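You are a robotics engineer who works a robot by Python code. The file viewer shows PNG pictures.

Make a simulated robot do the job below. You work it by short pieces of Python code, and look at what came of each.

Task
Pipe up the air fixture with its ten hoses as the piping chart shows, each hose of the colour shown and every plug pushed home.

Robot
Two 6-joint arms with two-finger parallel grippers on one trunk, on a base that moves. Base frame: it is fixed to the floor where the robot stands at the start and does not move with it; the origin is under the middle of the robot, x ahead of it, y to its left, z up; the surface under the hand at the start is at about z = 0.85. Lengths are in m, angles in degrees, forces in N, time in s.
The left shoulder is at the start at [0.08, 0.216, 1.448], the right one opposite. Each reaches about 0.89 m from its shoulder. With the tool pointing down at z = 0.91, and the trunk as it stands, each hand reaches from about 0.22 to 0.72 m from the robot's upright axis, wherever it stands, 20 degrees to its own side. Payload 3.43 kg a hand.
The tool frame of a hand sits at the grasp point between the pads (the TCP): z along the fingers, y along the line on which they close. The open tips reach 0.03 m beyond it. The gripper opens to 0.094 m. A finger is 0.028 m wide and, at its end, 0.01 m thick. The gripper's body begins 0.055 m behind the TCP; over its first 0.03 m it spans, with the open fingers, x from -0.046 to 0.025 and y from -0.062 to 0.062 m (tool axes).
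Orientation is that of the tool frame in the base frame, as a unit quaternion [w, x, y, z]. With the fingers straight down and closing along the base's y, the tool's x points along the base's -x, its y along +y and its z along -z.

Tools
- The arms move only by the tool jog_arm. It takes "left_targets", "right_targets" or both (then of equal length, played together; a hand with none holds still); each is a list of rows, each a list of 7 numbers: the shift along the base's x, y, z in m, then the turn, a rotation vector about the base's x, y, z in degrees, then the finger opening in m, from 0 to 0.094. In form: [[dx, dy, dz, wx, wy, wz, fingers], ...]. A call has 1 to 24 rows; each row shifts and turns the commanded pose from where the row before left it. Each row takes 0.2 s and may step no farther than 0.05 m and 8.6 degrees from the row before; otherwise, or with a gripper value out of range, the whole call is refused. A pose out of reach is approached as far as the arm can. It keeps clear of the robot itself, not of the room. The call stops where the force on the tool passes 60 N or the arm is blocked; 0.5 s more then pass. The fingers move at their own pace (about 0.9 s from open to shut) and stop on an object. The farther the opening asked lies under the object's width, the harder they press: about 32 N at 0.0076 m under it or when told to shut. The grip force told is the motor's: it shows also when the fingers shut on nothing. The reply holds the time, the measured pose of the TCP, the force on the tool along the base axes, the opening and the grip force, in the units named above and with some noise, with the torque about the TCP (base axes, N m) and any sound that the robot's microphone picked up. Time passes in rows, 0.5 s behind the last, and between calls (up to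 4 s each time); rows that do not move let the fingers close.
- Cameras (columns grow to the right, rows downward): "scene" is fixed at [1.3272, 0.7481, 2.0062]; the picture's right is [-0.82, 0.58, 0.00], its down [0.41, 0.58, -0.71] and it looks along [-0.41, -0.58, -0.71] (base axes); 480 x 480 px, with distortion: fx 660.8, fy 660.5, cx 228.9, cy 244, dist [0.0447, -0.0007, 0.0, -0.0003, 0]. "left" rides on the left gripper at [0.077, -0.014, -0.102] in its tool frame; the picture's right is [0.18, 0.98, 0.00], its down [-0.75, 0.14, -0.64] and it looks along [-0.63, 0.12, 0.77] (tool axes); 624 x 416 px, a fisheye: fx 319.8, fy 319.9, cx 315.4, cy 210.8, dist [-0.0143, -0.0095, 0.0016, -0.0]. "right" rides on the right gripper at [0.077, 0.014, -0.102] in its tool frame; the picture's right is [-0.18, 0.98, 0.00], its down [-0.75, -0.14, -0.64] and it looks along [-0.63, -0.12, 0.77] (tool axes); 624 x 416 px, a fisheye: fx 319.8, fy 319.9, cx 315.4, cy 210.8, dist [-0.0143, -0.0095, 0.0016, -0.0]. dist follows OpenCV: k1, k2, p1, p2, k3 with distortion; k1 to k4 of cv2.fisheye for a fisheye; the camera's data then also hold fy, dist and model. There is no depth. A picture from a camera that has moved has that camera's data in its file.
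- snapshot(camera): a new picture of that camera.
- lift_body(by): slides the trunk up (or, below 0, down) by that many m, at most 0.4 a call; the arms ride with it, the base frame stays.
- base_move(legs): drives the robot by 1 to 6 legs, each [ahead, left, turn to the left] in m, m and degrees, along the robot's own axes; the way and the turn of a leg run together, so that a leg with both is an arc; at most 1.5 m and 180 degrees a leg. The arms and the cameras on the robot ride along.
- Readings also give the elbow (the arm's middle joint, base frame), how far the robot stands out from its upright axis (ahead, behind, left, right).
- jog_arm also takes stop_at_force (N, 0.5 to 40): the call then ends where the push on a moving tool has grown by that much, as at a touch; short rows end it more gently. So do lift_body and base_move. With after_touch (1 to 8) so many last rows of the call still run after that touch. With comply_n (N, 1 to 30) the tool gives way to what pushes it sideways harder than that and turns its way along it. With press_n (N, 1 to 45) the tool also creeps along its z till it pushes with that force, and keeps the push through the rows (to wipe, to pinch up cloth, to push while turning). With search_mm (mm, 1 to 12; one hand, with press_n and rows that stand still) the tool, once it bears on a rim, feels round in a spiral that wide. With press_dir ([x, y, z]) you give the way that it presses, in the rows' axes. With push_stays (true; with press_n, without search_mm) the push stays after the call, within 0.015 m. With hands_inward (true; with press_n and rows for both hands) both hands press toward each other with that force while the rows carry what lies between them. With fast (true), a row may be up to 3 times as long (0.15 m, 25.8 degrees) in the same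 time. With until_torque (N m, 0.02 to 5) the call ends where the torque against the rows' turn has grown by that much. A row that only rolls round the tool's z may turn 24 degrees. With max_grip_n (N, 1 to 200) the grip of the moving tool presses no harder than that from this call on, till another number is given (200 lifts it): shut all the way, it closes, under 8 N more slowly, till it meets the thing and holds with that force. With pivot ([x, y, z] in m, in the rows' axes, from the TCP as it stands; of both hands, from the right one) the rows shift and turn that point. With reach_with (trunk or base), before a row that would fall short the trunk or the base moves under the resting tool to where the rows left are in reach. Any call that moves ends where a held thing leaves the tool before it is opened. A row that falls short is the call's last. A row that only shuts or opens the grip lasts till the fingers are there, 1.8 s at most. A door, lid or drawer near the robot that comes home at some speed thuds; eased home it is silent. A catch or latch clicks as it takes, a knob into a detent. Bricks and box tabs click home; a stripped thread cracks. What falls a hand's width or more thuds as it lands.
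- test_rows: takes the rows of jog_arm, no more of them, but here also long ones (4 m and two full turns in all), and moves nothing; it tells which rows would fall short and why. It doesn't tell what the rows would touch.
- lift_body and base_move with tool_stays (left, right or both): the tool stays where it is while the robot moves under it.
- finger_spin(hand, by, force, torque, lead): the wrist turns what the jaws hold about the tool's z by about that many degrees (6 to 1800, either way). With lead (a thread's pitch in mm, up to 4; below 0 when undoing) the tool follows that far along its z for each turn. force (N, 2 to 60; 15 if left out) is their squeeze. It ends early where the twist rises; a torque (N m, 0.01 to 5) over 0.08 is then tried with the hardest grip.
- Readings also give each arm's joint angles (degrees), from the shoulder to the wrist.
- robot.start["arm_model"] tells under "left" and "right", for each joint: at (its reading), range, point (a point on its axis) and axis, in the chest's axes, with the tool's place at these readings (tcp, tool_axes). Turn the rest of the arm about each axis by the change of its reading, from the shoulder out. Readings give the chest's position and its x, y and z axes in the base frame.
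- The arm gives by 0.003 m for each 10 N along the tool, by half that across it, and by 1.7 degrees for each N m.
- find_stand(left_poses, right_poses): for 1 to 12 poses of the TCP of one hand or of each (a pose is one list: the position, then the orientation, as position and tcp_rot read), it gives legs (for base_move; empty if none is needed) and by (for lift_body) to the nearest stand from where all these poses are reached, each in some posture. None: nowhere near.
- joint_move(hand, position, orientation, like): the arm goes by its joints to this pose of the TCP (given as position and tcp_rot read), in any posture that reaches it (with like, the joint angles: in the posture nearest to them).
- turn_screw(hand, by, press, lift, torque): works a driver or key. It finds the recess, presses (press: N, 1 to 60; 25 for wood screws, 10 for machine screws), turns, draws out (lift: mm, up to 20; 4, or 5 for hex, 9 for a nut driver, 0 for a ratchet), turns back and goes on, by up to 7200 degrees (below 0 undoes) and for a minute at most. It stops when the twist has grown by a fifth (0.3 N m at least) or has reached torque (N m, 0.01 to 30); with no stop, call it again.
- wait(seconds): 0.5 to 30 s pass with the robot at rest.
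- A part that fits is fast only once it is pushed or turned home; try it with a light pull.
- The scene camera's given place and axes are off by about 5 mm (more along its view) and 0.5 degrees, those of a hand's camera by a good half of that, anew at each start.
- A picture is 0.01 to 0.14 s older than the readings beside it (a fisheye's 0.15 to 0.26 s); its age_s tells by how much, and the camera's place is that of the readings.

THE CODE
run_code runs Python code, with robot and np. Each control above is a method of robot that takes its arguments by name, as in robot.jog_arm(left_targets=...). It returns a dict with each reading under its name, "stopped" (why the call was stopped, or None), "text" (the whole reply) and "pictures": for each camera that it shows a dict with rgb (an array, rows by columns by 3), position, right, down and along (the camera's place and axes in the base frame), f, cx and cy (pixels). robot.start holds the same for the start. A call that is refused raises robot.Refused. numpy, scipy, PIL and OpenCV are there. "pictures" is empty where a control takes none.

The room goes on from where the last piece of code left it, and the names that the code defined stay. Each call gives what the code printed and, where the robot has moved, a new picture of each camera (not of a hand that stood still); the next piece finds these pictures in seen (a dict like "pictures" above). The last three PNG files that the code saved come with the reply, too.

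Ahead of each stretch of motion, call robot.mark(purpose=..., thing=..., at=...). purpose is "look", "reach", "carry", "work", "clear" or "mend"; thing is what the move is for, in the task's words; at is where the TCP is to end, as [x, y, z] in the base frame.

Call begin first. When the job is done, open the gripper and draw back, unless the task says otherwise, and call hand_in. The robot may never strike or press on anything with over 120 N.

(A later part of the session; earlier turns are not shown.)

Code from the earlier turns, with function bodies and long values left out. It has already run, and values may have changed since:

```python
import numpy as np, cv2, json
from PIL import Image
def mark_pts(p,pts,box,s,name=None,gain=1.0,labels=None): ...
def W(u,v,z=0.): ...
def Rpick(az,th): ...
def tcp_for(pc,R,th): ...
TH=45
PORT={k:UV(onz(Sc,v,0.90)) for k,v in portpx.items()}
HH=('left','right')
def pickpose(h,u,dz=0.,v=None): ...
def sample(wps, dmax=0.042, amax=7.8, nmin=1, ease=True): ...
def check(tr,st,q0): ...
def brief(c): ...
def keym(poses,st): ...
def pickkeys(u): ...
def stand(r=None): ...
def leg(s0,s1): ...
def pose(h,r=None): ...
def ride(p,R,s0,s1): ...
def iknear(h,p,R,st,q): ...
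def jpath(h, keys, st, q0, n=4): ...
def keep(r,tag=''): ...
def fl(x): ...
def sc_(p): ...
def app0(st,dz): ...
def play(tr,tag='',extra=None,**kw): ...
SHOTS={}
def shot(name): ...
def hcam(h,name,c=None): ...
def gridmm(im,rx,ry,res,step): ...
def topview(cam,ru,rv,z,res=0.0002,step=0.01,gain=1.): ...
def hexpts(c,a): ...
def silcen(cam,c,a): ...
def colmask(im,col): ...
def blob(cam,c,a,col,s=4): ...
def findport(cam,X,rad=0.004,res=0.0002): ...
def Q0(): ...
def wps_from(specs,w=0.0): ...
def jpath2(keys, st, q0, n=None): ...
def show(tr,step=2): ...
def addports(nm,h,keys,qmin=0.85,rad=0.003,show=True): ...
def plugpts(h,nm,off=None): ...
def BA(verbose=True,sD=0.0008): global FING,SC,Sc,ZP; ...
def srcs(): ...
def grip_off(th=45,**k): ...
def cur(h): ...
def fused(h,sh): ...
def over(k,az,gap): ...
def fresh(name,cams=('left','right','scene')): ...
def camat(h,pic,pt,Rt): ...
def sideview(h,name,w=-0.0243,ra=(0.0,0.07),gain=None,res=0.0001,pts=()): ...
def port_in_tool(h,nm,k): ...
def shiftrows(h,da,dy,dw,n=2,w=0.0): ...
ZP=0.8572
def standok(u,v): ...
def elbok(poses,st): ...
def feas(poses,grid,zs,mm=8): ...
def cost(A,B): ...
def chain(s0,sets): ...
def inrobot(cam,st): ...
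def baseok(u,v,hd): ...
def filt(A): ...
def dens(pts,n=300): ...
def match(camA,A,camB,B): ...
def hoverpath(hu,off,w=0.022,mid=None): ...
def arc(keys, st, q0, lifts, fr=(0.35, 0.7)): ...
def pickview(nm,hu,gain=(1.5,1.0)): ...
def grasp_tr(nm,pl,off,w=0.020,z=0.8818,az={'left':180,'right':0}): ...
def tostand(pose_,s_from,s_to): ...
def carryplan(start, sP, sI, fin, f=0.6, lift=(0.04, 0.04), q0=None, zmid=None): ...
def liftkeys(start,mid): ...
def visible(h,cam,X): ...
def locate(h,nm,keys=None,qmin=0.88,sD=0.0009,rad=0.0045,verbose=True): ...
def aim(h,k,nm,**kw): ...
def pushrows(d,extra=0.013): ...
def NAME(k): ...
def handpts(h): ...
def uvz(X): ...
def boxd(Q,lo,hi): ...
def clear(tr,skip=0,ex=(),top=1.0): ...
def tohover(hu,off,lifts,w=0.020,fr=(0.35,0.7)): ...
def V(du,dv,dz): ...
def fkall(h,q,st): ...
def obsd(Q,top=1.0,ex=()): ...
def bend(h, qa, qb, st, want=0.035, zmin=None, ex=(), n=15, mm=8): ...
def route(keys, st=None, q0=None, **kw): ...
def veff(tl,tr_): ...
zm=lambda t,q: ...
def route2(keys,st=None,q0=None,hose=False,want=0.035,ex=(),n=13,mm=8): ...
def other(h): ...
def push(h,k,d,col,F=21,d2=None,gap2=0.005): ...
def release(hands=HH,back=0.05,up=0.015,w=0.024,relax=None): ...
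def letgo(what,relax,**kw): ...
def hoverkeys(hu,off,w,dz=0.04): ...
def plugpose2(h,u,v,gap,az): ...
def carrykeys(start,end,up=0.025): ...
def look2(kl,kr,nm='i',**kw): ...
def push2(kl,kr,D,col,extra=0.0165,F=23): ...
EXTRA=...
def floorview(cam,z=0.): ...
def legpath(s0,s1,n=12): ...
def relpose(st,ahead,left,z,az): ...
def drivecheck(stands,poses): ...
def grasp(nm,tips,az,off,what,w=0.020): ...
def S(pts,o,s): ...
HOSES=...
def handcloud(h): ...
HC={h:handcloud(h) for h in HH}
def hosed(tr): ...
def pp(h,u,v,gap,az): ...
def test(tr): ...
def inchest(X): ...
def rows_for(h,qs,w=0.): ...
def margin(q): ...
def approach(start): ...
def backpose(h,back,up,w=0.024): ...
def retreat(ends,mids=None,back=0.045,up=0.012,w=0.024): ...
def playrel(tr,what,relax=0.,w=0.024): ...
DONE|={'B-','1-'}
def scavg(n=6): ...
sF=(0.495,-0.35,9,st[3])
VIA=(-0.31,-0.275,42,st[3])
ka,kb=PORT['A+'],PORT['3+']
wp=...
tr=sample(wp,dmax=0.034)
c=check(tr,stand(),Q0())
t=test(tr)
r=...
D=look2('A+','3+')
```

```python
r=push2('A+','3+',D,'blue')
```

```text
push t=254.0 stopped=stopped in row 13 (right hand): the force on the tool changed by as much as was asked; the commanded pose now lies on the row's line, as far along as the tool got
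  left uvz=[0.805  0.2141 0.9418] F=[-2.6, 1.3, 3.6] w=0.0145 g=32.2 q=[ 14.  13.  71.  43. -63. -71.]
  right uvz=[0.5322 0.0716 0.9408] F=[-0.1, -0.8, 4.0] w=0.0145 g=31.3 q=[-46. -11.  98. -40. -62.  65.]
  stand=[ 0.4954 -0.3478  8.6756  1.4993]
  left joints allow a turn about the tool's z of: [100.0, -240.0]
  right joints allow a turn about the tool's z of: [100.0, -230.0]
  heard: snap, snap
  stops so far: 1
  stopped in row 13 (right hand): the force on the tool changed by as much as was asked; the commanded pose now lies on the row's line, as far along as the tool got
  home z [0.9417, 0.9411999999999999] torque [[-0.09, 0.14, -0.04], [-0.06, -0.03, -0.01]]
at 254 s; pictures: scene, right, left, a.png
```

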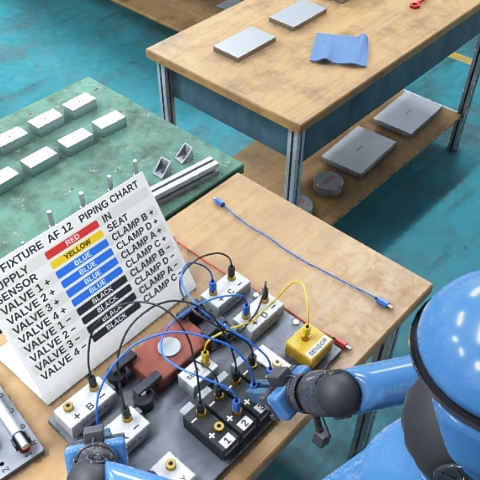

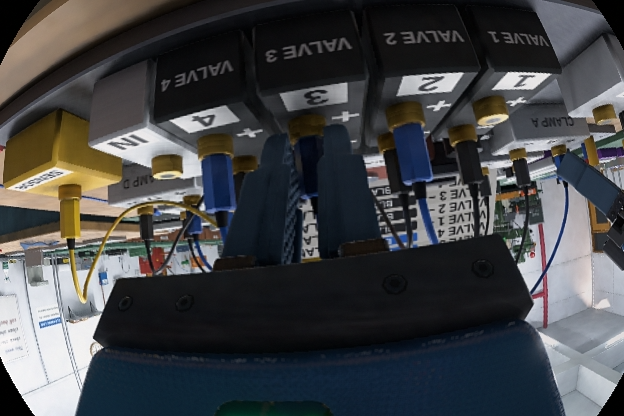

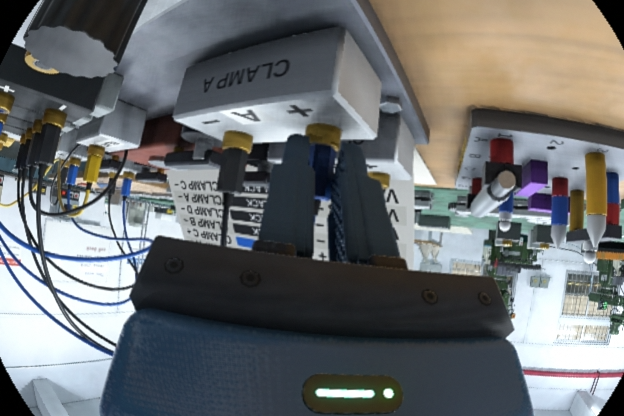

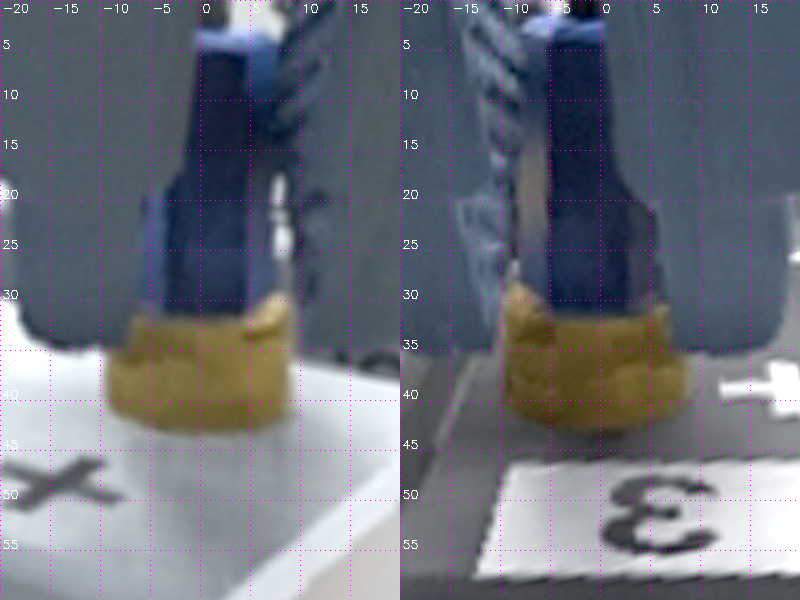

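```python
DONE|={'A+','3+'}
cs=scavg()
Image.fromarray(np.hstack([topview(cs,(0.08,0.18),(v0,v0+0.1),0.857,res=0.0002,step=0.01) for v0 in(0.02,0.53)])).save('a.png')
st=stand()
TR_={'left':relpose(st,0.48,0.22,1.06,-44),'right':relpose(st,0.385,-0.05,1.05,0)}
tr=retreat(TR_);c=check(tr,st,Q0());print(brief(c));show(tr,1);hosed(tr);print(np.round(c['Q']['right'][:,:3]).tolist());t=test(tr)
sP=(-0.352,0.18,84,st[3]);VIA=(-0.305,-0.265,40,st[3]);print(keym(pickkeys(0.13),sP))
drivecheck([st,VIA,sP],TR_)
```

```text
{'m': np.float64(4.42), 'mm': {'left': np.float64(24.0), 'right': np.float64(4.0)}, 'jump': np.float64(7.97), 'gap': np.float64(0.26), 'elb': np.float64(1.14), 'sing': np.float64(62.1), 'qe': {'left': array([ 24.,  -6., 119.,  41., -91., -59.]), 'right': array([-51., -22., 129., -34., -78.,  49.])}}
0 [0.791 0.234 0.927] [0.533 0.096 0.926] span 0.292
1 [0.8   0.225 0.944] [0.534 0.082 0.943] span 0.303
2 [0.809 0.208 0.97 ] [0.532 0.064 0.969] span 0.313
3 [0.812 0.187 0.993] [0.528 0.056 0.991] span 0.313
4 [0.81  0.163 1.015] [0.522 0.05  1.011] span 0.309
5 [0.804 0.136 1.035] [0.516 0.045 1.029] span 0.303
6 [0.792 0.106 1.053] [0.508 0.041 1.045] span 0.292
7 [0.785 0.093 1.06 ] [0.504 0.04  1.05 ] span 0.286
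left {'2+': (0.151, 0), '4+': (0.254, 7), '4-': (0.249, 0), '2-': (0.195, 0), '3-': (0.041, 0)}
right {'2+': (0.028, 0), '4+': (0.029, 0), '4-': (0.05, 0), '2-': (0.05, 0), '3-': (0.04, 0)}
[[-47.0, -11.0, 98.0], [-49.0, -13.0, 103.0], [-52.0, -15.0, 109.0], [-53.0, -16.0, 114.0], [-53.0, -18.0, 119.0], [-52.0, -19.0, 124.0], [-51.0, -21.0, 128.0], [-51.0, -22.0, 129.0]]
every row is in reach
9.708779248209481
base: table leg 0.401 red leg 0.488 ok True
left min clearance 0.056 [[0.79, 0.09], [0.57, 0.01], [0.35, -0.04], [0.17, -0.04], [0.16, -0.02], [0.15, -0.0], [0.15, 0.01]]
right min clearance 0.064 [[0.5, 0.04], [0.29, 0.01], [0.07, 0.02], [-0.1, 0.06], [-0.07, 0.15], [-0.02, 0.22], [0.03, 0.27]]
at 254 s; pictures: scene, a.png
```

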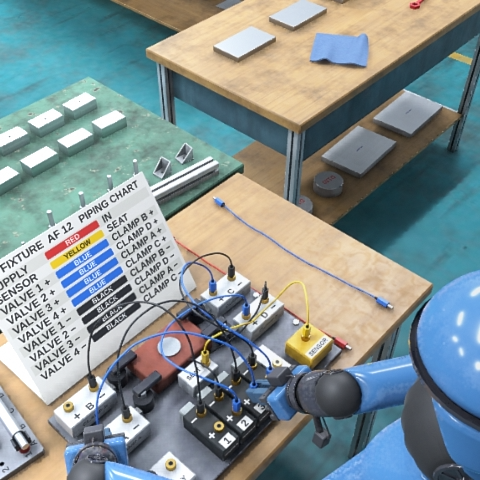

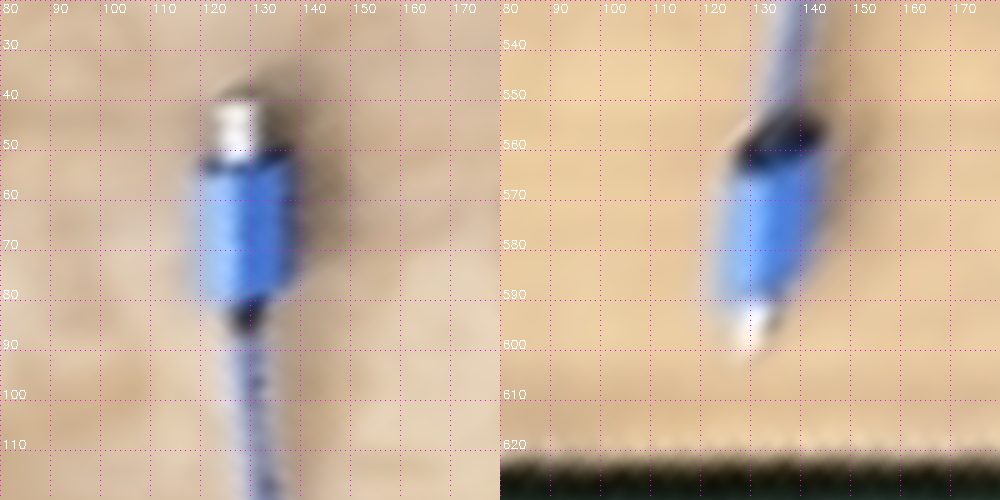

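```python
r=playrel(tr,'blue hose (V3+ to A+)')
fresh('f4')
ks=['1+','B+','IN','SUPPLY'];P_=np.array([W(*PORT[k]) for k in ks])
mark_pts(hcam('left','f4'),P_,(0,0,500,260),3,'a.png',1.3,ks)
mark_pts(hcam('right','f4'),P_,(80,0,580,260),3,'b.png',1.3,ks)
if not r['stopped'] and 'out of reach' not in r['text']:
    s0=stand()
    robot.mark(purpose='reach',thing='blue hose (V1+ to B+)',at=fl(pickpose('left',0.129)[0]))
    r=keep(robot.base_move(legs=[leg(s0,VIA),leg(VIA,sP)]),'drive')
    SC4=scavg(4);_=mark_pts(SC4,P_,(40,200,360,480),4,'c.png',1.1,ks)
```

```text
release t=256.9 stopped=None
  left uvz=[0.7984 0.0743 1.073 ] F=[-0.1, -0.1, -0.3] w=0.0235 g=0.1 q=[ 23.  -7. 119.  40. -90. -58.]
  right uvz=[0.4996 0.0182 1.063 ] F=[0.1, -0.5, 0.0] w=0.0235 g=0.2 q=[-50. -22. 129. -33. -78.  48.]
  stand=[ 0.4965 -0.3461  8.6756  1.5011]
  left joints allow a turn about the tool's z of: [110.0, -230.0]
  right joints allow a turn about the tool's z of: [120.0, -220.0]
  stops so far: 1
drive t=265.5 stopped=None
  left uvz=[0.1288 0.0039 1.0714] F=[-0.6, -0.8, 0.9] w=0.0235 g=0.0 q=[ 23.  -7. 119.  40. -90. -58.]
  right uvz=[-0.002   0.2791  1.0629] F=[0.1, 0.0, 0.8] w=0.0235 g=0.1 q=[-50. -22. 129. -33. -78.  48.]
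  stand=[-0.3557  0.1885 83.7202  1.5005]
  stops so far: 1
at 266 s; pictures: scene, right, left, a.png, b.png, c.png
```

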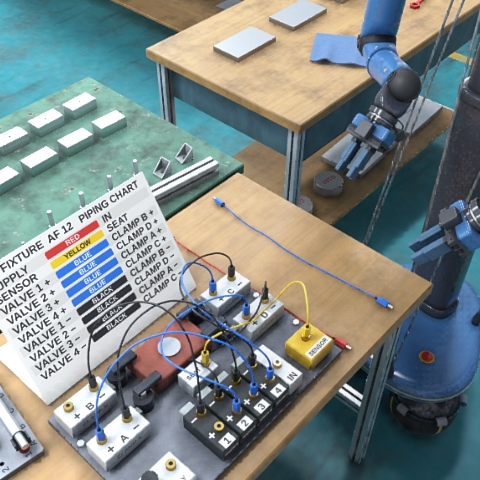

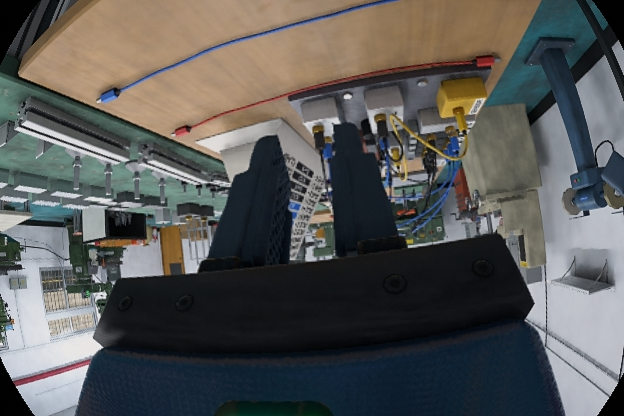

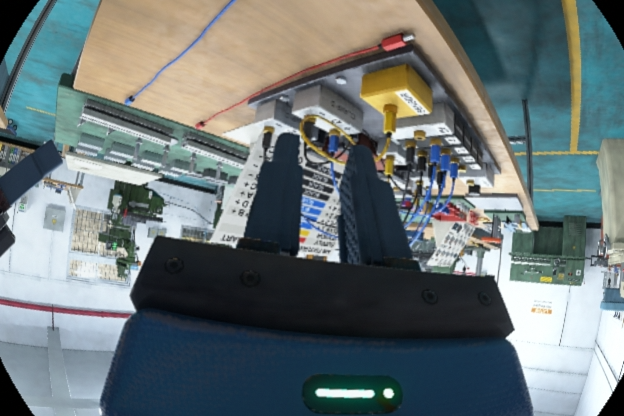

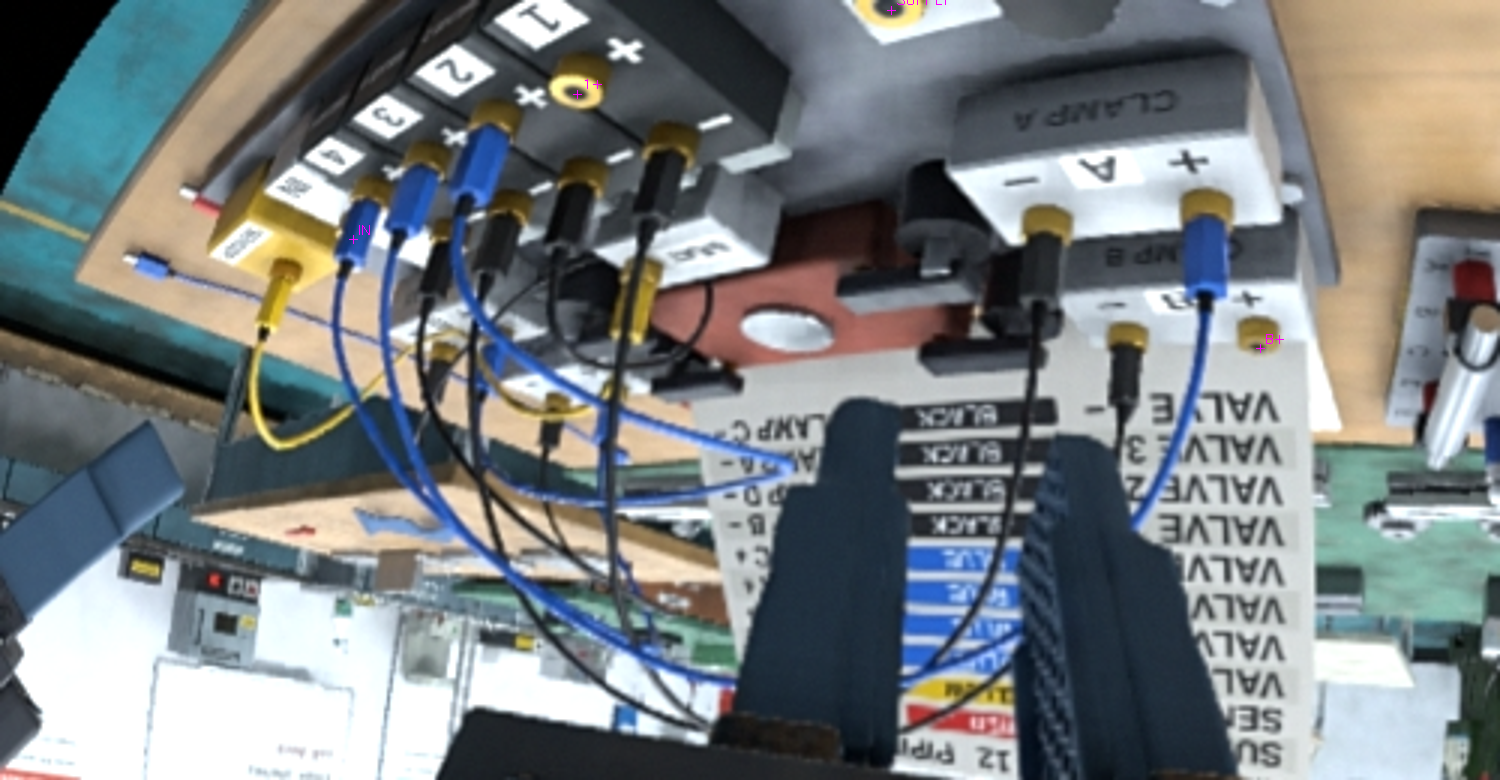

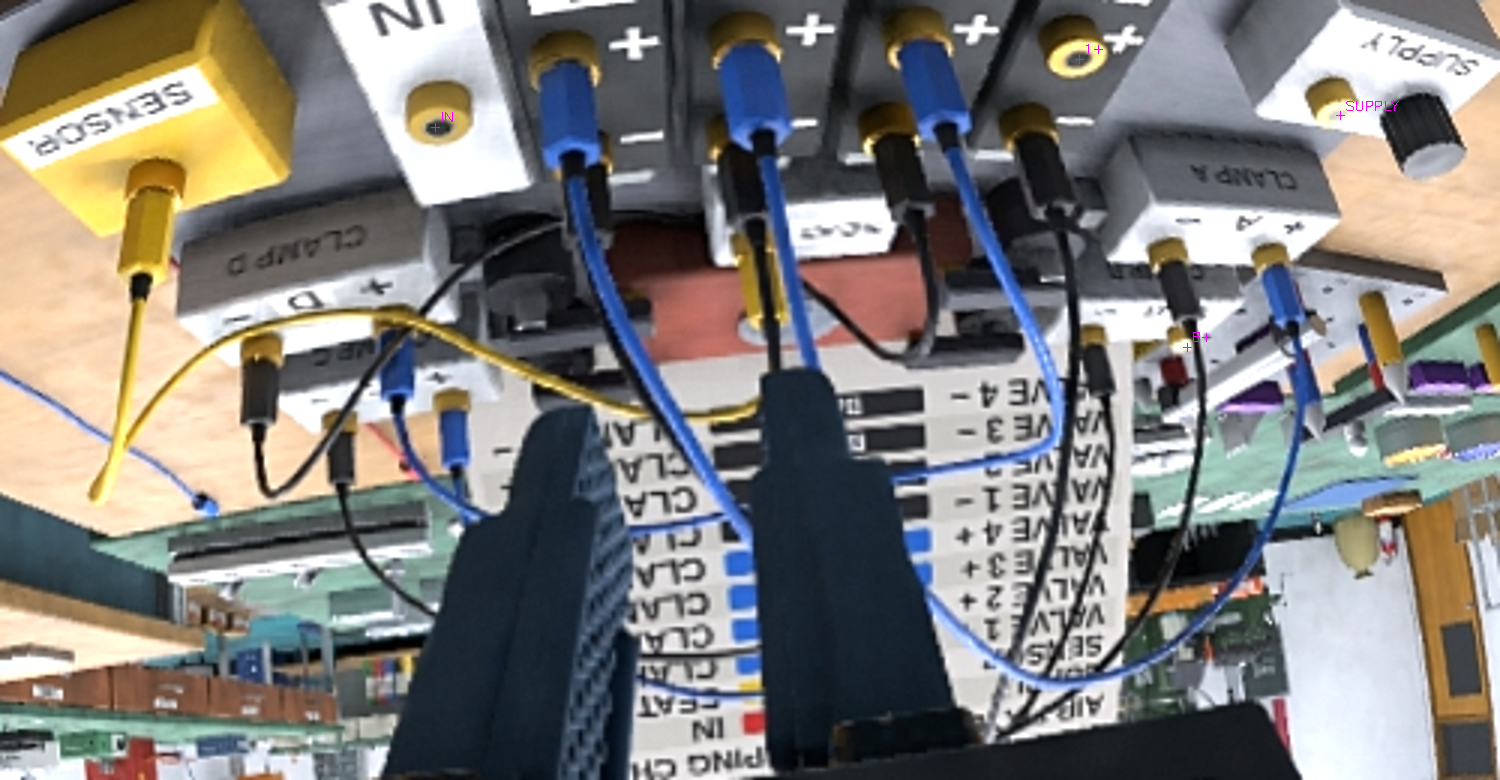

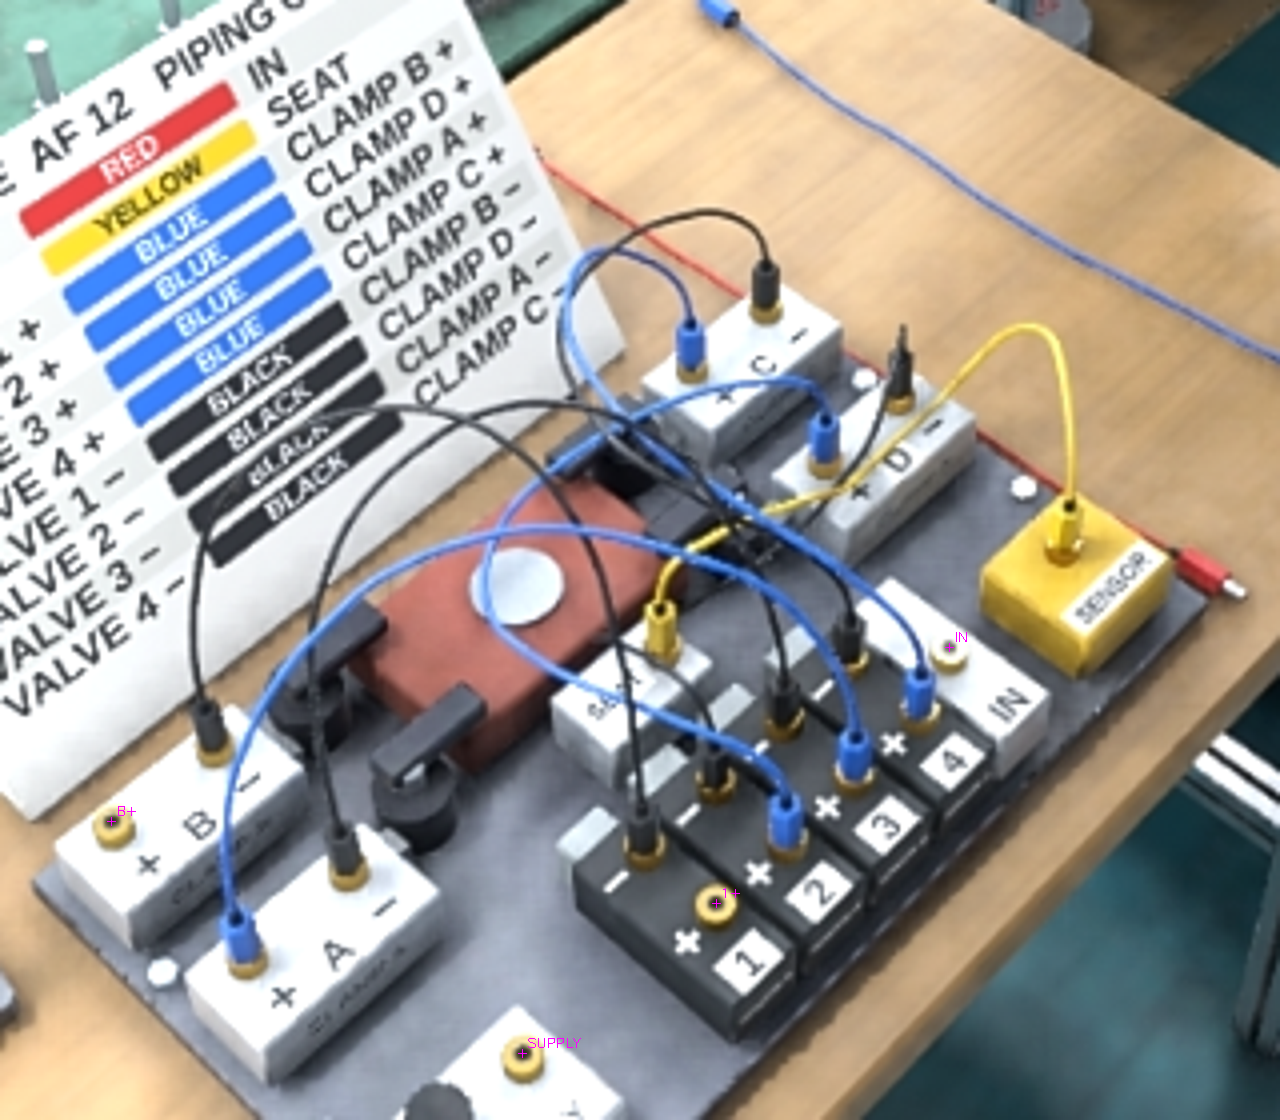

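```python
keep(robot.wait(seconds=0.5),'rest')
hk=hoverkeys({'left':0.129,'right':0.1325},0.0,0.024)
Rr=Rpick(-5,TH);hk['right'][1]=(tcp_for(W(0.1335,0.571,ZP+0.04),Rr,TH),Rr,0.024)
tr,c=route2(hk);t=test(tr)
if c['m']>4 and c['gap']>0.15 and 'every row is in reach' in t['text']:
    robot.mark(purpose='reach',thing='blue hose (V1+ to B+)',at=fl(tr['left'][0][-1]))
    r=play(tr,'hover')
```

```text
rest t=266.0 stopped=None
  left uvz=[0.1281 0.0021 1.0733] F=[0.2, 0.1, -0.3] w=0.0235 g=0.0 q=[ 23.  -7. 119.  40. -90. -58.]
  right uvz=[-0.0049  0.2776  1.0636] F=[0.2, -0.9, 0.5] w=0.0235 g=0.0 q=[-50. -22. 129. -33. -78.  48.]
  stand=[-0.3564  0.1869 83.7259  1.5017]
  left_mean force: [-0.07, 0.06, 0.37]
  right_mean force: [-0.03, 0.23, 0.25]
  stops so far: 1
20 {'m': np.float64(7.97), 'mm': {'left': np.float64(8.0), 'right': np.float64(8.0)}, 'jump': np.float64(7.22), 'gap': np.float64(0.18), 'elb': np.float64(1.14), 'sing': np.float64(78.1), 'qe': {'left': array([ -27.,   19.,   58.,  -38., -103.,  -57.]), 'right': array([ -6.,  18.,  61., -45., -85., -78.])}}
0 [0.144 0.021 1.058] [0.019 0.28  1.048] span 0.288
3 [0.145 0.032 1.028] [0.043 0.323 1.026] span 0.308
6 [0.144 0.042 0.995] [0.064 0.373 1.   ] span 0.341
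9 [0.141 0.048 0.966] [0.082 0.422 0.974] span 0.378
12 [0.137 0.054 0.942] [0.099 0.47  0.951] span 0.417
15 [0.133 0.06  0.921] [0.117 0.517 0.927] span 0.457
18 [0.13  0.067 0.9  ] [0.132 0.564 0.901] span 0.498
19 [0.129 0.068 0.897] [0.134 0.571 0.897] span 0.504
{'left': {'table': 0.025, 'fix': 0.134, 'chart': 0.325, 'plug': ('SENSOR', 0.156)}, 'right': {'table': 0.025, 'fix': 0.173, 'chart': 0.192, 'plug': ('C-', 0.166)}}
every row is in reach
hover t=270.3 stopped=None
  left uvz=[0.1292 0.0834 0.9203] F=[0.8, -0.3, 0.2] w=0.0235 g=0.1 q=[ -27.   19.   59.  -37. -103.  -57.]
  right uvz=[0.1366 0.5557 0.9227] F=[-0.3, 0.8, -0.5] w=0.0235 g=0.1 q=[ -6.  18.  61. -45. -85. -78.]
  stand=[-0.3565  0.1866 83.7259  1.5017]
  left joints allow a turn about the tool's z of: [110.0, -230.0]
  right joints allow a turn about the tool's z of: [250.0, -90.0]
  stops so far: 1
at 270 s; pictures: scene, right, left
```

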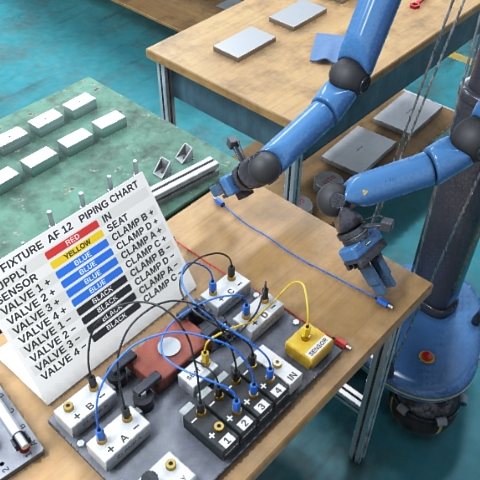

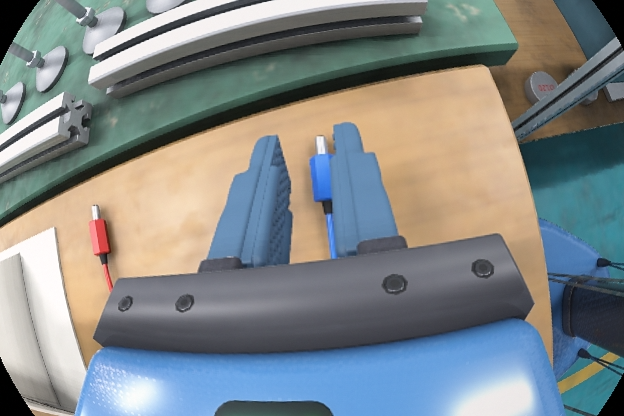

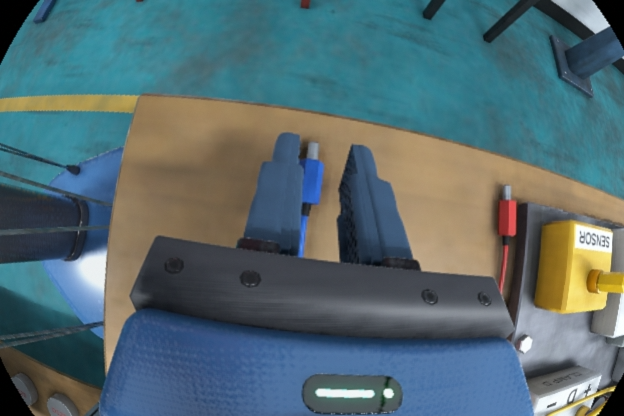

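```python
fresh('h9');pickview('h9',0.13)
```

```text
left tcp [0.129  0.0835 0.9204]
right tcp [0.1366 0.5562 0.9227]
at 270 s; pictures: a.png
```

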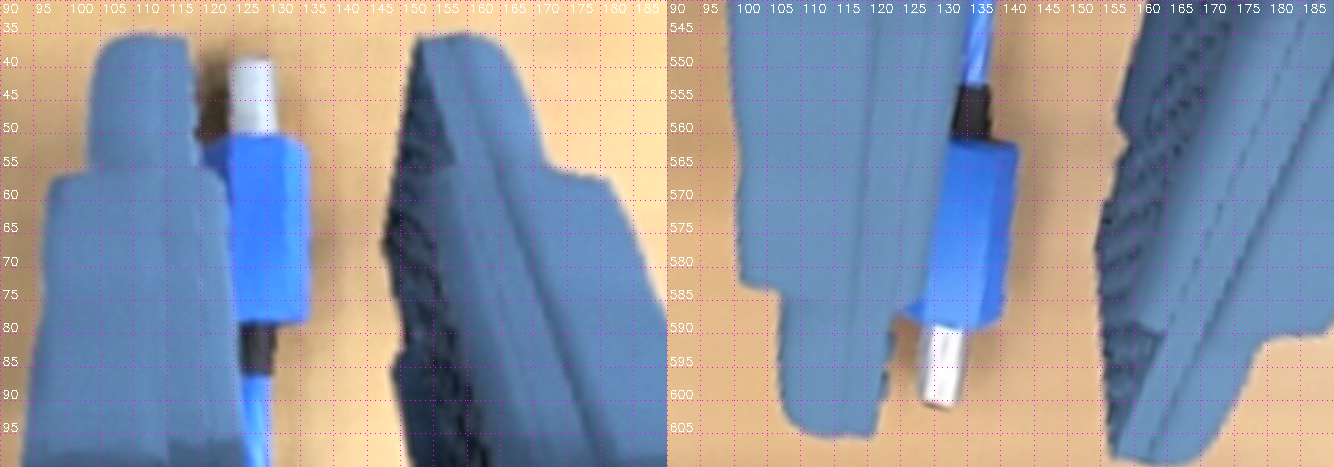

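```python
r=grasp('h9',{'left':(0.128,0.0389),'right':(0.1306,0.6008)},{'left':181,'right':-6},0.0,'blue hose',w=0.024)
```

```text
grasp t=272.6 stopped=None
  left uvz=[0.1283 0.0822 0.8821] F=[0.7, -0.1, 0.7] w=0.0143 g=32.0 q=[-26.  23.  45. -36. -96. -51.]
  right uvz=[0.1349 0.5571 0.8802] F=[0.2, -0.7, 3.7] w=0.0146 g=32.3 q=[ -6.  22.  46. -46. -79. -70.]
  stand=[-0.3569  0.1864 83.7259  1.5017]
  left_mean force: [0.05, 0.14, -0.54]
  right_mean force: [-0.73, -0.19, 3.5]
  left joints allow a turn about the tool's z of: [120.0, -220.0]
  right joints allow a turn about the tool's z of: [240.0, -100.0]
  stops so far: 1
{'left': np.float64(-0.024700000000000017), 'right': np.float64(-0.02375000000000001)}
at 273 s; pictures: scene, right, left, b.png
```

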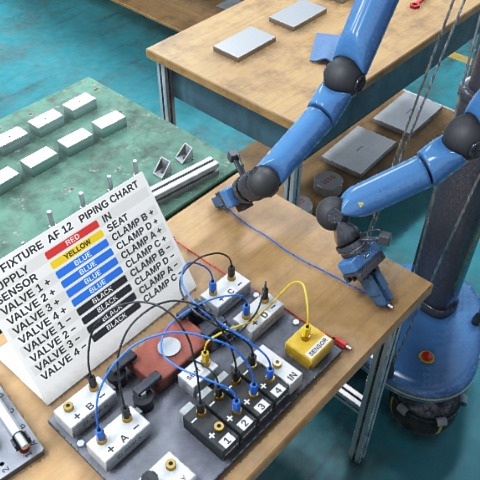

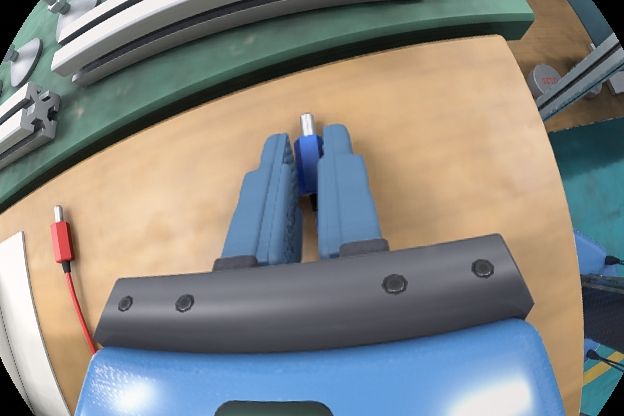

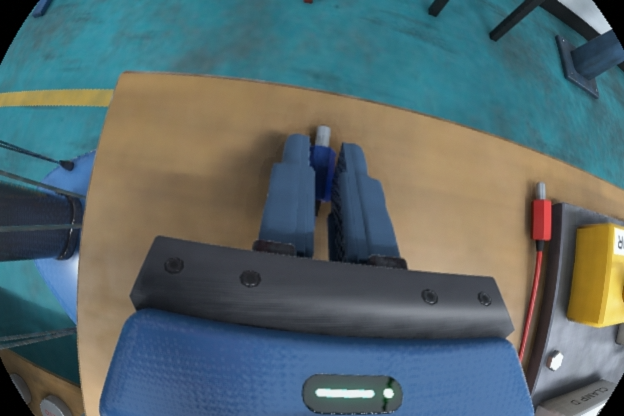

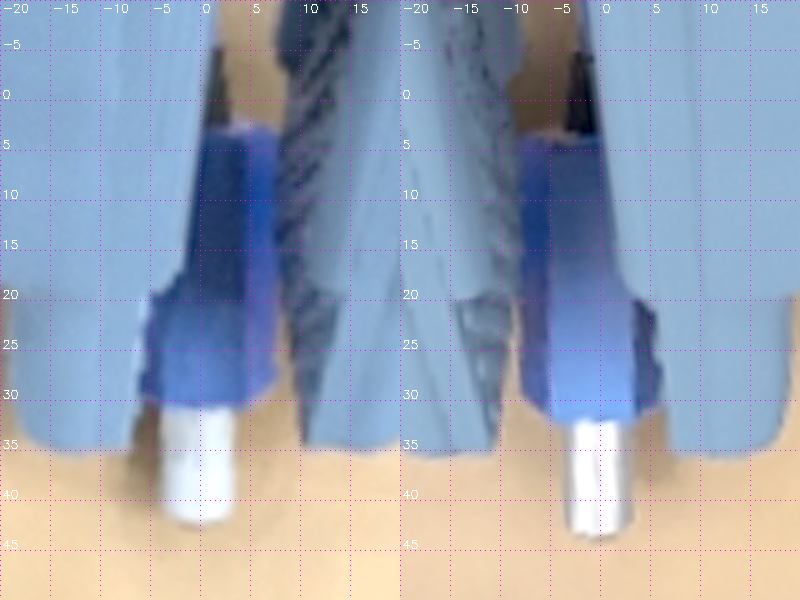

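```python
TIP={'left':(0.0423,-0.0002),'right':(0.0437,-0.0006)}
cr=hcam('right','f4')
A=S([(765,150),(785,260),(812,365),(860,480),(930,595),(990,660),(1060,685),(1140,665),(1220,600),(1280,490),(1300,400),(1295,340)],(80,0),3)
B=S([(853,735),(840,670),(800,615),(730,570),(640,538),(540,527),(440,548),(350,600),(280,680),(238,770),(226,850),(233,910)],(40,200),4)
H3p=match(cr,A,SC4,B);print(np.round(H3p[::3],3));HOSES['3+']=np.r_[[[0.5326,0.097,0.91]],H3p[::2],[[0.7908,0.2352,0.91]]]
EXTRA.append(((0.735,0.2,0.8),(0.80,0.27,1.06)))
st=stand()
for s in[(0.64,-0.345,2),(0.66,-0.345,2),(0.68,-0.345,0),(0.66,-0.345,0),(0.62,-0.345,4)]:
    s=s+(1.5,);print(s,[[round(keym([(h,plugpose2(h,*PORT[k][:2],g,a)) for g in(-0.02,0.014,0.06)],s)) for a in azs] for h,k,azs in(('left','B+',(-45,-50,-55)),('right','1+',(0,-5,-10)))])
CPR={'left':(0.54,0.20,1.10,-50),'right':(0.41,-0.04,1.07,0)}
CP={h:relpose(st,*CPR[h]) for h in HH}
tr,c=route2(carrykeys({h:cur(h) for h in HH},CP,0.022),hose=True);t=test(tr)
sF=(0.655,-0.345,2,st[3]);VIA=(-0.31,-0.28,40,st[3])
drivecheck([st,VIA,sF],CP)
```

```text
[[0.533 0.098 0.943]
 [0.533 0.101 0.967]
 [0.535 0.107 0.988]
 [0.539 0.112 1.007]
 [0.545 0.119 1.025]
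 [0.554 0.126 1.044]
 [0.57  0.15  1.061]
 [0.606 0.201 1.077]
 [0.649 0.228 1.083]
 [0.695 0.246 1.073]
 [0.733 0.251 1.051]
 [0.762 0.249 1.021]
 [0.782 0.243 0.986]
 [0.791 0.236 0.947]]
(0.64, -0.345, 2, 1.5) [[31, 26, 20], [12, 10, 8]]
(0.66, -0.345, 2, 1.5) [[32, 27, 21], [15, 12, 11]]
(0.68, -0.345, 0, 1.5) [[35, 31, 26], [17, 14, 12]]
(0.66, -0.345, 0, 1.5) [[35, 30, 25], [13, 11, 9]]
(0.62, -0.345, 4, 1.5) [[27, 22, 14], [10, 8, 7]]
hose bottom [[0.131, 0.833], [0.131, 0.823], [0.131, 0.84], [0.132, 0.873], [0.133, 0.916], [0.131, 0.961], [0.124, 1.003]]
20 {'m': np.float64(7.98), 'mm': {'left': np.float64(8.0), 'right': np.float64(10.0)}, 'jump': np.float64(8.79), 'gap': np.float64(0.18), 'elb': np.float64(1.14), 'sing': np.float64(78.0), 'qe': {'left': array([ 18.,   5., 112.,  41., -95., -55.]), 'right': array([-47., -17., 129., -32., -80.,  44.])}}
0 [0.128 0.067 0.858] [0.133 0.572 0.856] span 0.505
3 [0.137 0.07  0.899] [0.125 0.532 0.902] span 0.462
6 [0.152 0.068 0.931] [0.11  0.481 0.935] span 0.415
9 [0.166 0.066 0.965] [0.097 0.431 0.965] span 0.372
12 [0.18  0.062 1.004] [0.086 0.381 0.998] span 0.333
15 [0.192 0.057 1.047] [0.071 0.329 1.032] span 0.298
18 [0.201 0.048 1.093] [0.05  0.278 1.065] span 0.276
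19 [0.202 0.047 1.1  ] [0.046 0.271 1.07 ] span 0.275
{'left': {'table': 0.028, 'fix': 0.122, 'chart': 0.34, 'plug': ('SENSOR', 0.135)}, 'right': {'table': 0.026, 'fix': 0.17, 'chart': 0.203, 'plug': ('C-', 0.173)}}
every row is in reach
base: table leg 0.419 red leg 0.463 ok True
left min clearance 0.028 [[0.2, 0.05], [0.19, 0.03], [0.19, 0.02], [0.19, 0.01], [0.45, 0.02], [0.7, 0.09], [0.87, 0.19]]
right min clearance 0.046 [[0.05, 0.27], [-0.02, 0.21], [-0.06, 0.13], [-0.08, 0.06], [0.18, 0.01], [0.44, 0.02], [0.63, 0.07]]
at 273 s; pictures: scene
```

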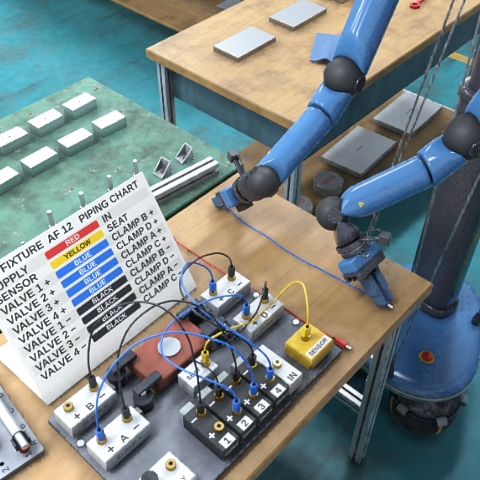

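```python
robot.mark(purpose='carry',thing='blue hose (V1+ to B+)',at=fl(tr['left'][0][-1]))
r=play(tr,'lift');fresh('l9')
if not r['stopped'] and 'out of reach' not in r['text']:
    robot.mark(purpose='carry',thing='blue hose (V1+ to B+)',at=fl(ride(*pose('left'),stand(),sF)[0]))
    r=keep(robot.base_move(legs=[leg(stand(),VIA),leg(VIA,sF)]),'drive')
```

```text
lift t=276.8 stopped=None
  left uvz=[0.1881 0.0258 1.116 ] F=[0.1, 0.8, -0.4] w=0.0143 g=32.0 q=[ 18.   6. 113.  41. -96. -55.]
  right uvz=[0.021  0.2676 1.0857] F=[-1.1, 0.0, -0.3] w=0.0146 g=32.0 q=[-48. -17. 129. -32. -80.  44.]
  stand=[-0.3564  0.1865 83.7259  1.5017]
  left joints allow a turn about the tool's z of: [110.0, -220.0]
  right joints allow a turn about the tool's z of: [120.0, -210.0]
  stops so far: 1
drive t=286.4 stopped=None
  left uvz=[0.9038 0.1657 1.1157] F=[0.3, -0.4, 0.5] w=0.0143 g=32.0 q=[ 18.   6. 112.  41. -96. -55.]
  right uvz=[0.6396 0.0368 1.0856] F=[-0.7, 0.3, -0.1] w=0.0146 g=32.0 q=[-48. -17. 129. -32. -80.  44.]
  stand=[ 0.6638 -0.3486  2.3405  1.4994]
  stops so far: 1
at 286 s; pictures: scene, right, left
```

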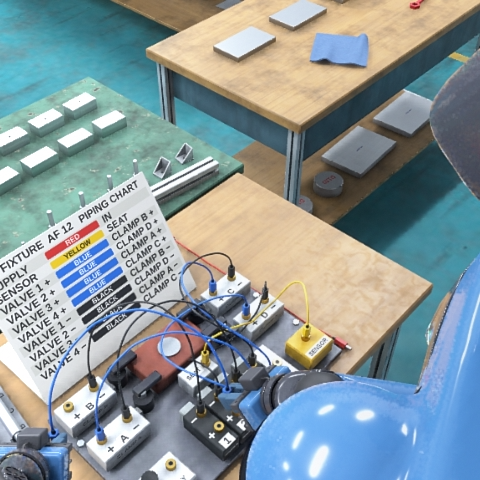

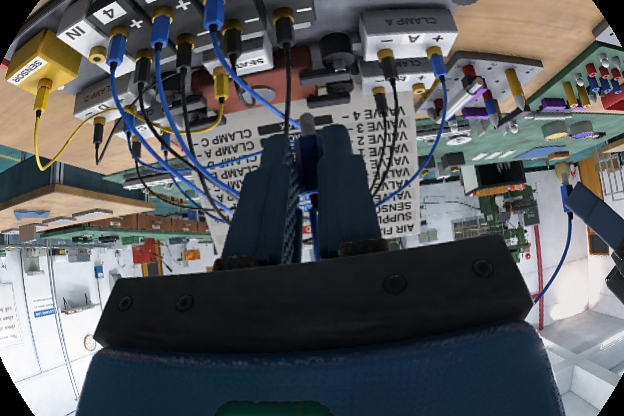

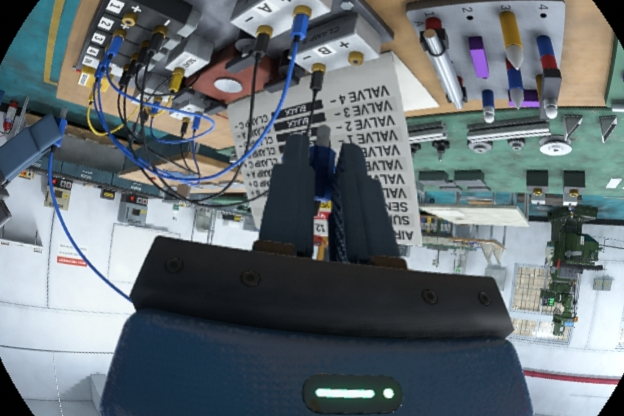

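```python
keep(robot.wait(seconds=0.5),'rest')
ka,kb=PORT['B+'],PORT['1+']
wp={'left':[cur('left')+(0.,),pp('left',0.858,0.255,0.105,-49),pp('left',0.822,0.308,0.045,-50),pp('left',ka[0],ka[1],0.014,-50)],
    'right':[cur('right')+(0.,),pp('right',0.637,0.072,0.078,-3),pp('right',0.632,0.086,0.036,-8),pp('right',kb[0],kb[1],0.014,-9)]}
tr=sample(wp,dmax=0.034);c=check(tr,stand(),Q0());print(brief(c));show(tr,1);hosed(tr);print(clear(tr));print(np.round(c['Q']['right'][:,0]));t=test(tr)
dj=min(boxd(uvz(p+HC['left']@R.T),(0.87,0.3,0.8),(1.2,0.6,0.94)).min() for p,R in zip(tr['left'][0],tr['left'][1].as_matrix()));print('jig',dj)
if c['m']>2 and c['gap']>0.15 and dj>0.025 and 'every row is in reach' in t['text']:
    robot.mark(purpose='carry',thing='blue hose (V1+ to B+)',at=fl(tr['left'][0][-1]))
    r=play(tr,'hover')
```

```text
rest t=286.9 stopped=None
  left uvz=[0.9067 0.1661 1.1148] F=[1.1, 0.3, -0.5] w=0.0143 g=32.0 q=[ 18.   6. 112.  41. -96. -55.]
  right uvz=[0.6419 0.0381 1.0855] F=[-0.1, 0.2, -0.2] w=0.0146 g=31.2 q=[-48. -17. 129. -32. -81.  44.]
  stand=[ 0.6662 -0.349   2.353   1.5006]
  left_mean force: [0.06, -0.2, 0.05]
  right_mean force: [-0.26, -0.42, -0.34]
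  stops so far: 1
{'m': np.float64(9.43), 'mm': {'left': np.float64(22.0), 'right': np.float64(9.0)}, 'jump': np.float64(9.31), 'gap': np.float64(0.26), 'elb': np.float64(1.14), 'sing': np.float64(59.68), 'qe': {'left': array([  2.,  26.,  56.,  42., -60., -69.]), 'right': array([-44., -12., 105., -39., -68.,  63.])}}
0 [0.889 0.182 1.099] [0.643 0.062 1.07 ] span 0.275
1 [0.883 0.199 1.089] [0.642 0.064 1.059] span 0.278
2 [0.873 0.225 1.07 ] [0.64  0.067 1.041] span 0.282
3 [0.862 0.249 1.05 ] [0.638 0.071 1.023] span 0.286
4 [0.85  0.271 1.028] [0.636 0.076 1.007] span 0.290
5 [0.836 0.291 1.005] [0.634 0.081 0.99 ] span 0.291
6 [0.821 0.31  0.982] [0.632 0.087 0.975] span 0.292
7 [0.801 0.327 0.961] [0.63  0.094 0.96 ] span 0.289
8 [0.792 0.333 0.953] [0.629 0.097 0.955] span 0.287
left {'2+': (0.174, 8), '4+': (0.274, 8), '4-': (0.261, 8), '2-': (0.221, 8), '3-': (0.079, 8), '3+': (0.036, 8)}
right {'2+': (0.026, 7), '4+': (0.121, 6), '4-': (0.132, 8), '2-': (0.052, 8), '3-': (0.088, 8), '3+': (0.077, 8)}
{'left': {'table': np.float64(0.072), 'fix': np.float64(0.022), 'chart': np.float64(0.099), 'plug': ('A+', np.float64(0.024))}, 'right': {'table': np.float64(0.074), 'fix': np.float64(0.024), 'chart': np.float64(0.319), 'plug': ('2+', np.float64(0.018))}}
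[-48. -48. -47. -47. -47. -47. -46. -45. -44.]
every row is in reach
jig 0.03814987610457195
hover t=289.0 stopped=None
  left uvz=[0.8105 0.3182 0.9694] F=[-0.5, 0.5, 0.1] w=0.0143 g=31.8 q=[  2.  26.  57.  41. -60. -68.]
  right uvz=[0.6324 0.0726 0.969 ] F=[0.0, -0.4, 0.1] w=0.0146 g=32.0 q=[-44. -13. 105. -39. -68.  63.]
  stand=[ 0.6658 -0.3489  2.353   1.5006]
  left joints allow a turn about the tool's z of: [100.0, -240.0]
  right joints allow a turn about the tool's z of: [110.0, -230.0]
  stops so far: 1
at 289 s; pictures: scene, right, left
```

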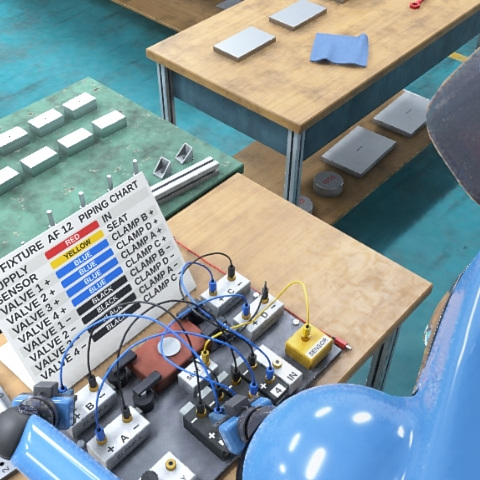

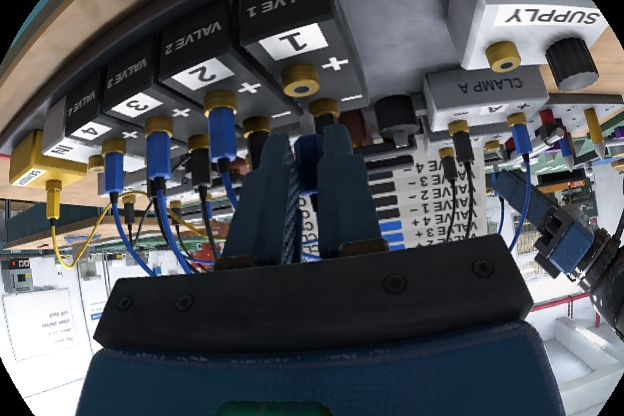

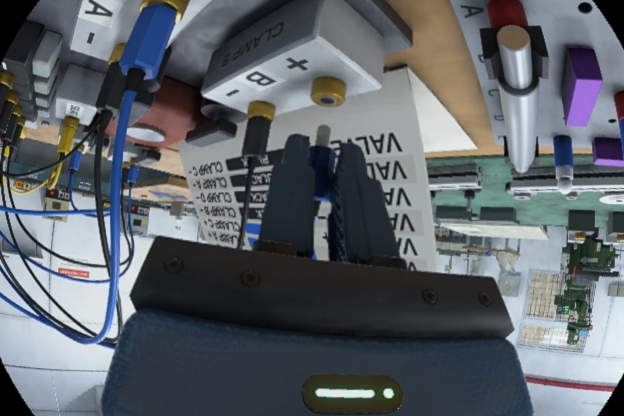

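```python
D=look2('B+','1+')
```

```text
left ports [('B+', 0.95)] res [0. 0.] d mm [ 0.6 -0.4  0.1 -0.  -0.   0. ]
   left B+ tip->port (u,v,z) mm [ -0.1  -0.7 -14.6] port a,y,w [ 56.9  -0.8 -24.3] tilt [-0.1  0. ]
right ports [('1+', 0.97), ('SUPPLY', 0.96)] res [-0.  -0.2 -0.   0.2] d mm [ 0.2 -0.1 -0.2  0.1 -0.6 -0.3]
   right 1+ tip->port (u,v,z) mm [ -0.   -0.  -13.4] port a,y,w [ 57.1  -0.7 -23.7] tilt [0. 0.]
at 289 s; pictures: a.png
```

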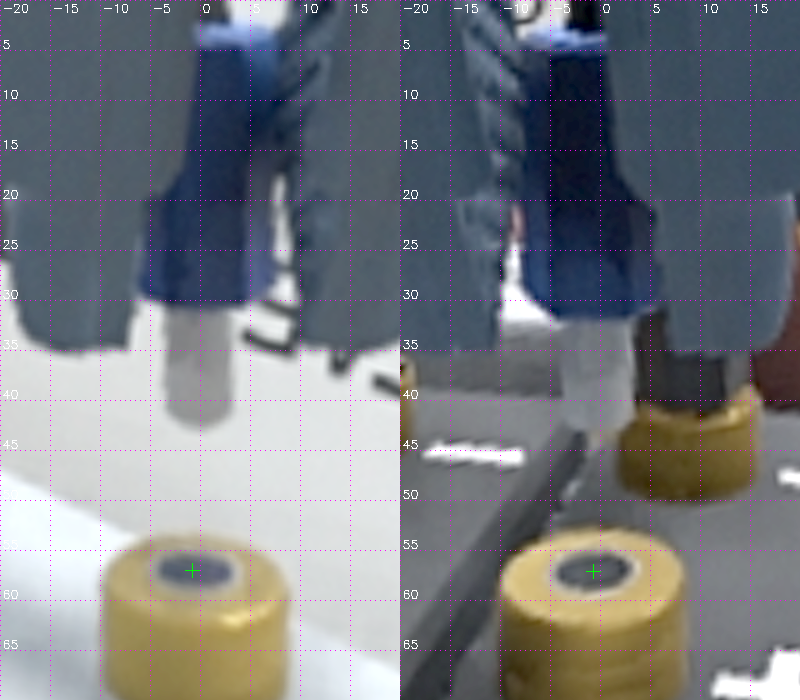

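```python
r=push2('B+','1+',D,'blue')
```

```text
push t=292.4 stopped=stopped in row 13 (right hand): the force on the tool changed by as much as was asked; the commanded pose now lies on the row's line, as far along as the tool got
  left uvz=[0.812  0.317  0.9413] F=[-1.9, 5.4, 5.6] w=0.0143 g=32.0 q=[  2.  28.  46.  47. -54. -76.]
  right uvz=[0.6316 0.0722 0.9413] F=[-0.9, 0.4, 3.2] w=0.0146 g=31.9 q=[-45. -12.  99. -42. -64.  67.]
  stand=[ 0.6656 -0.3532  2.3516  1.5006]
  left joints allow a turn about the tool's z of: [90.0, -240.0]
  right joints allow a turn about the tool's z of: [100.0, -240.0]
  heard: snap, snap
  stops so far: 1
  stopped in row 13 (right hand): the force on the tool changed by as much as was asked; the commanded pose now lies on the row's line, as far along as the tool got
  home z [0.9408, 0.9421999999999999] torque [[0.02, 0.24, -0.14], [-0.1, -0.02, -0.04]]
at 292 s; pictures: scene, right, left, a.png
```

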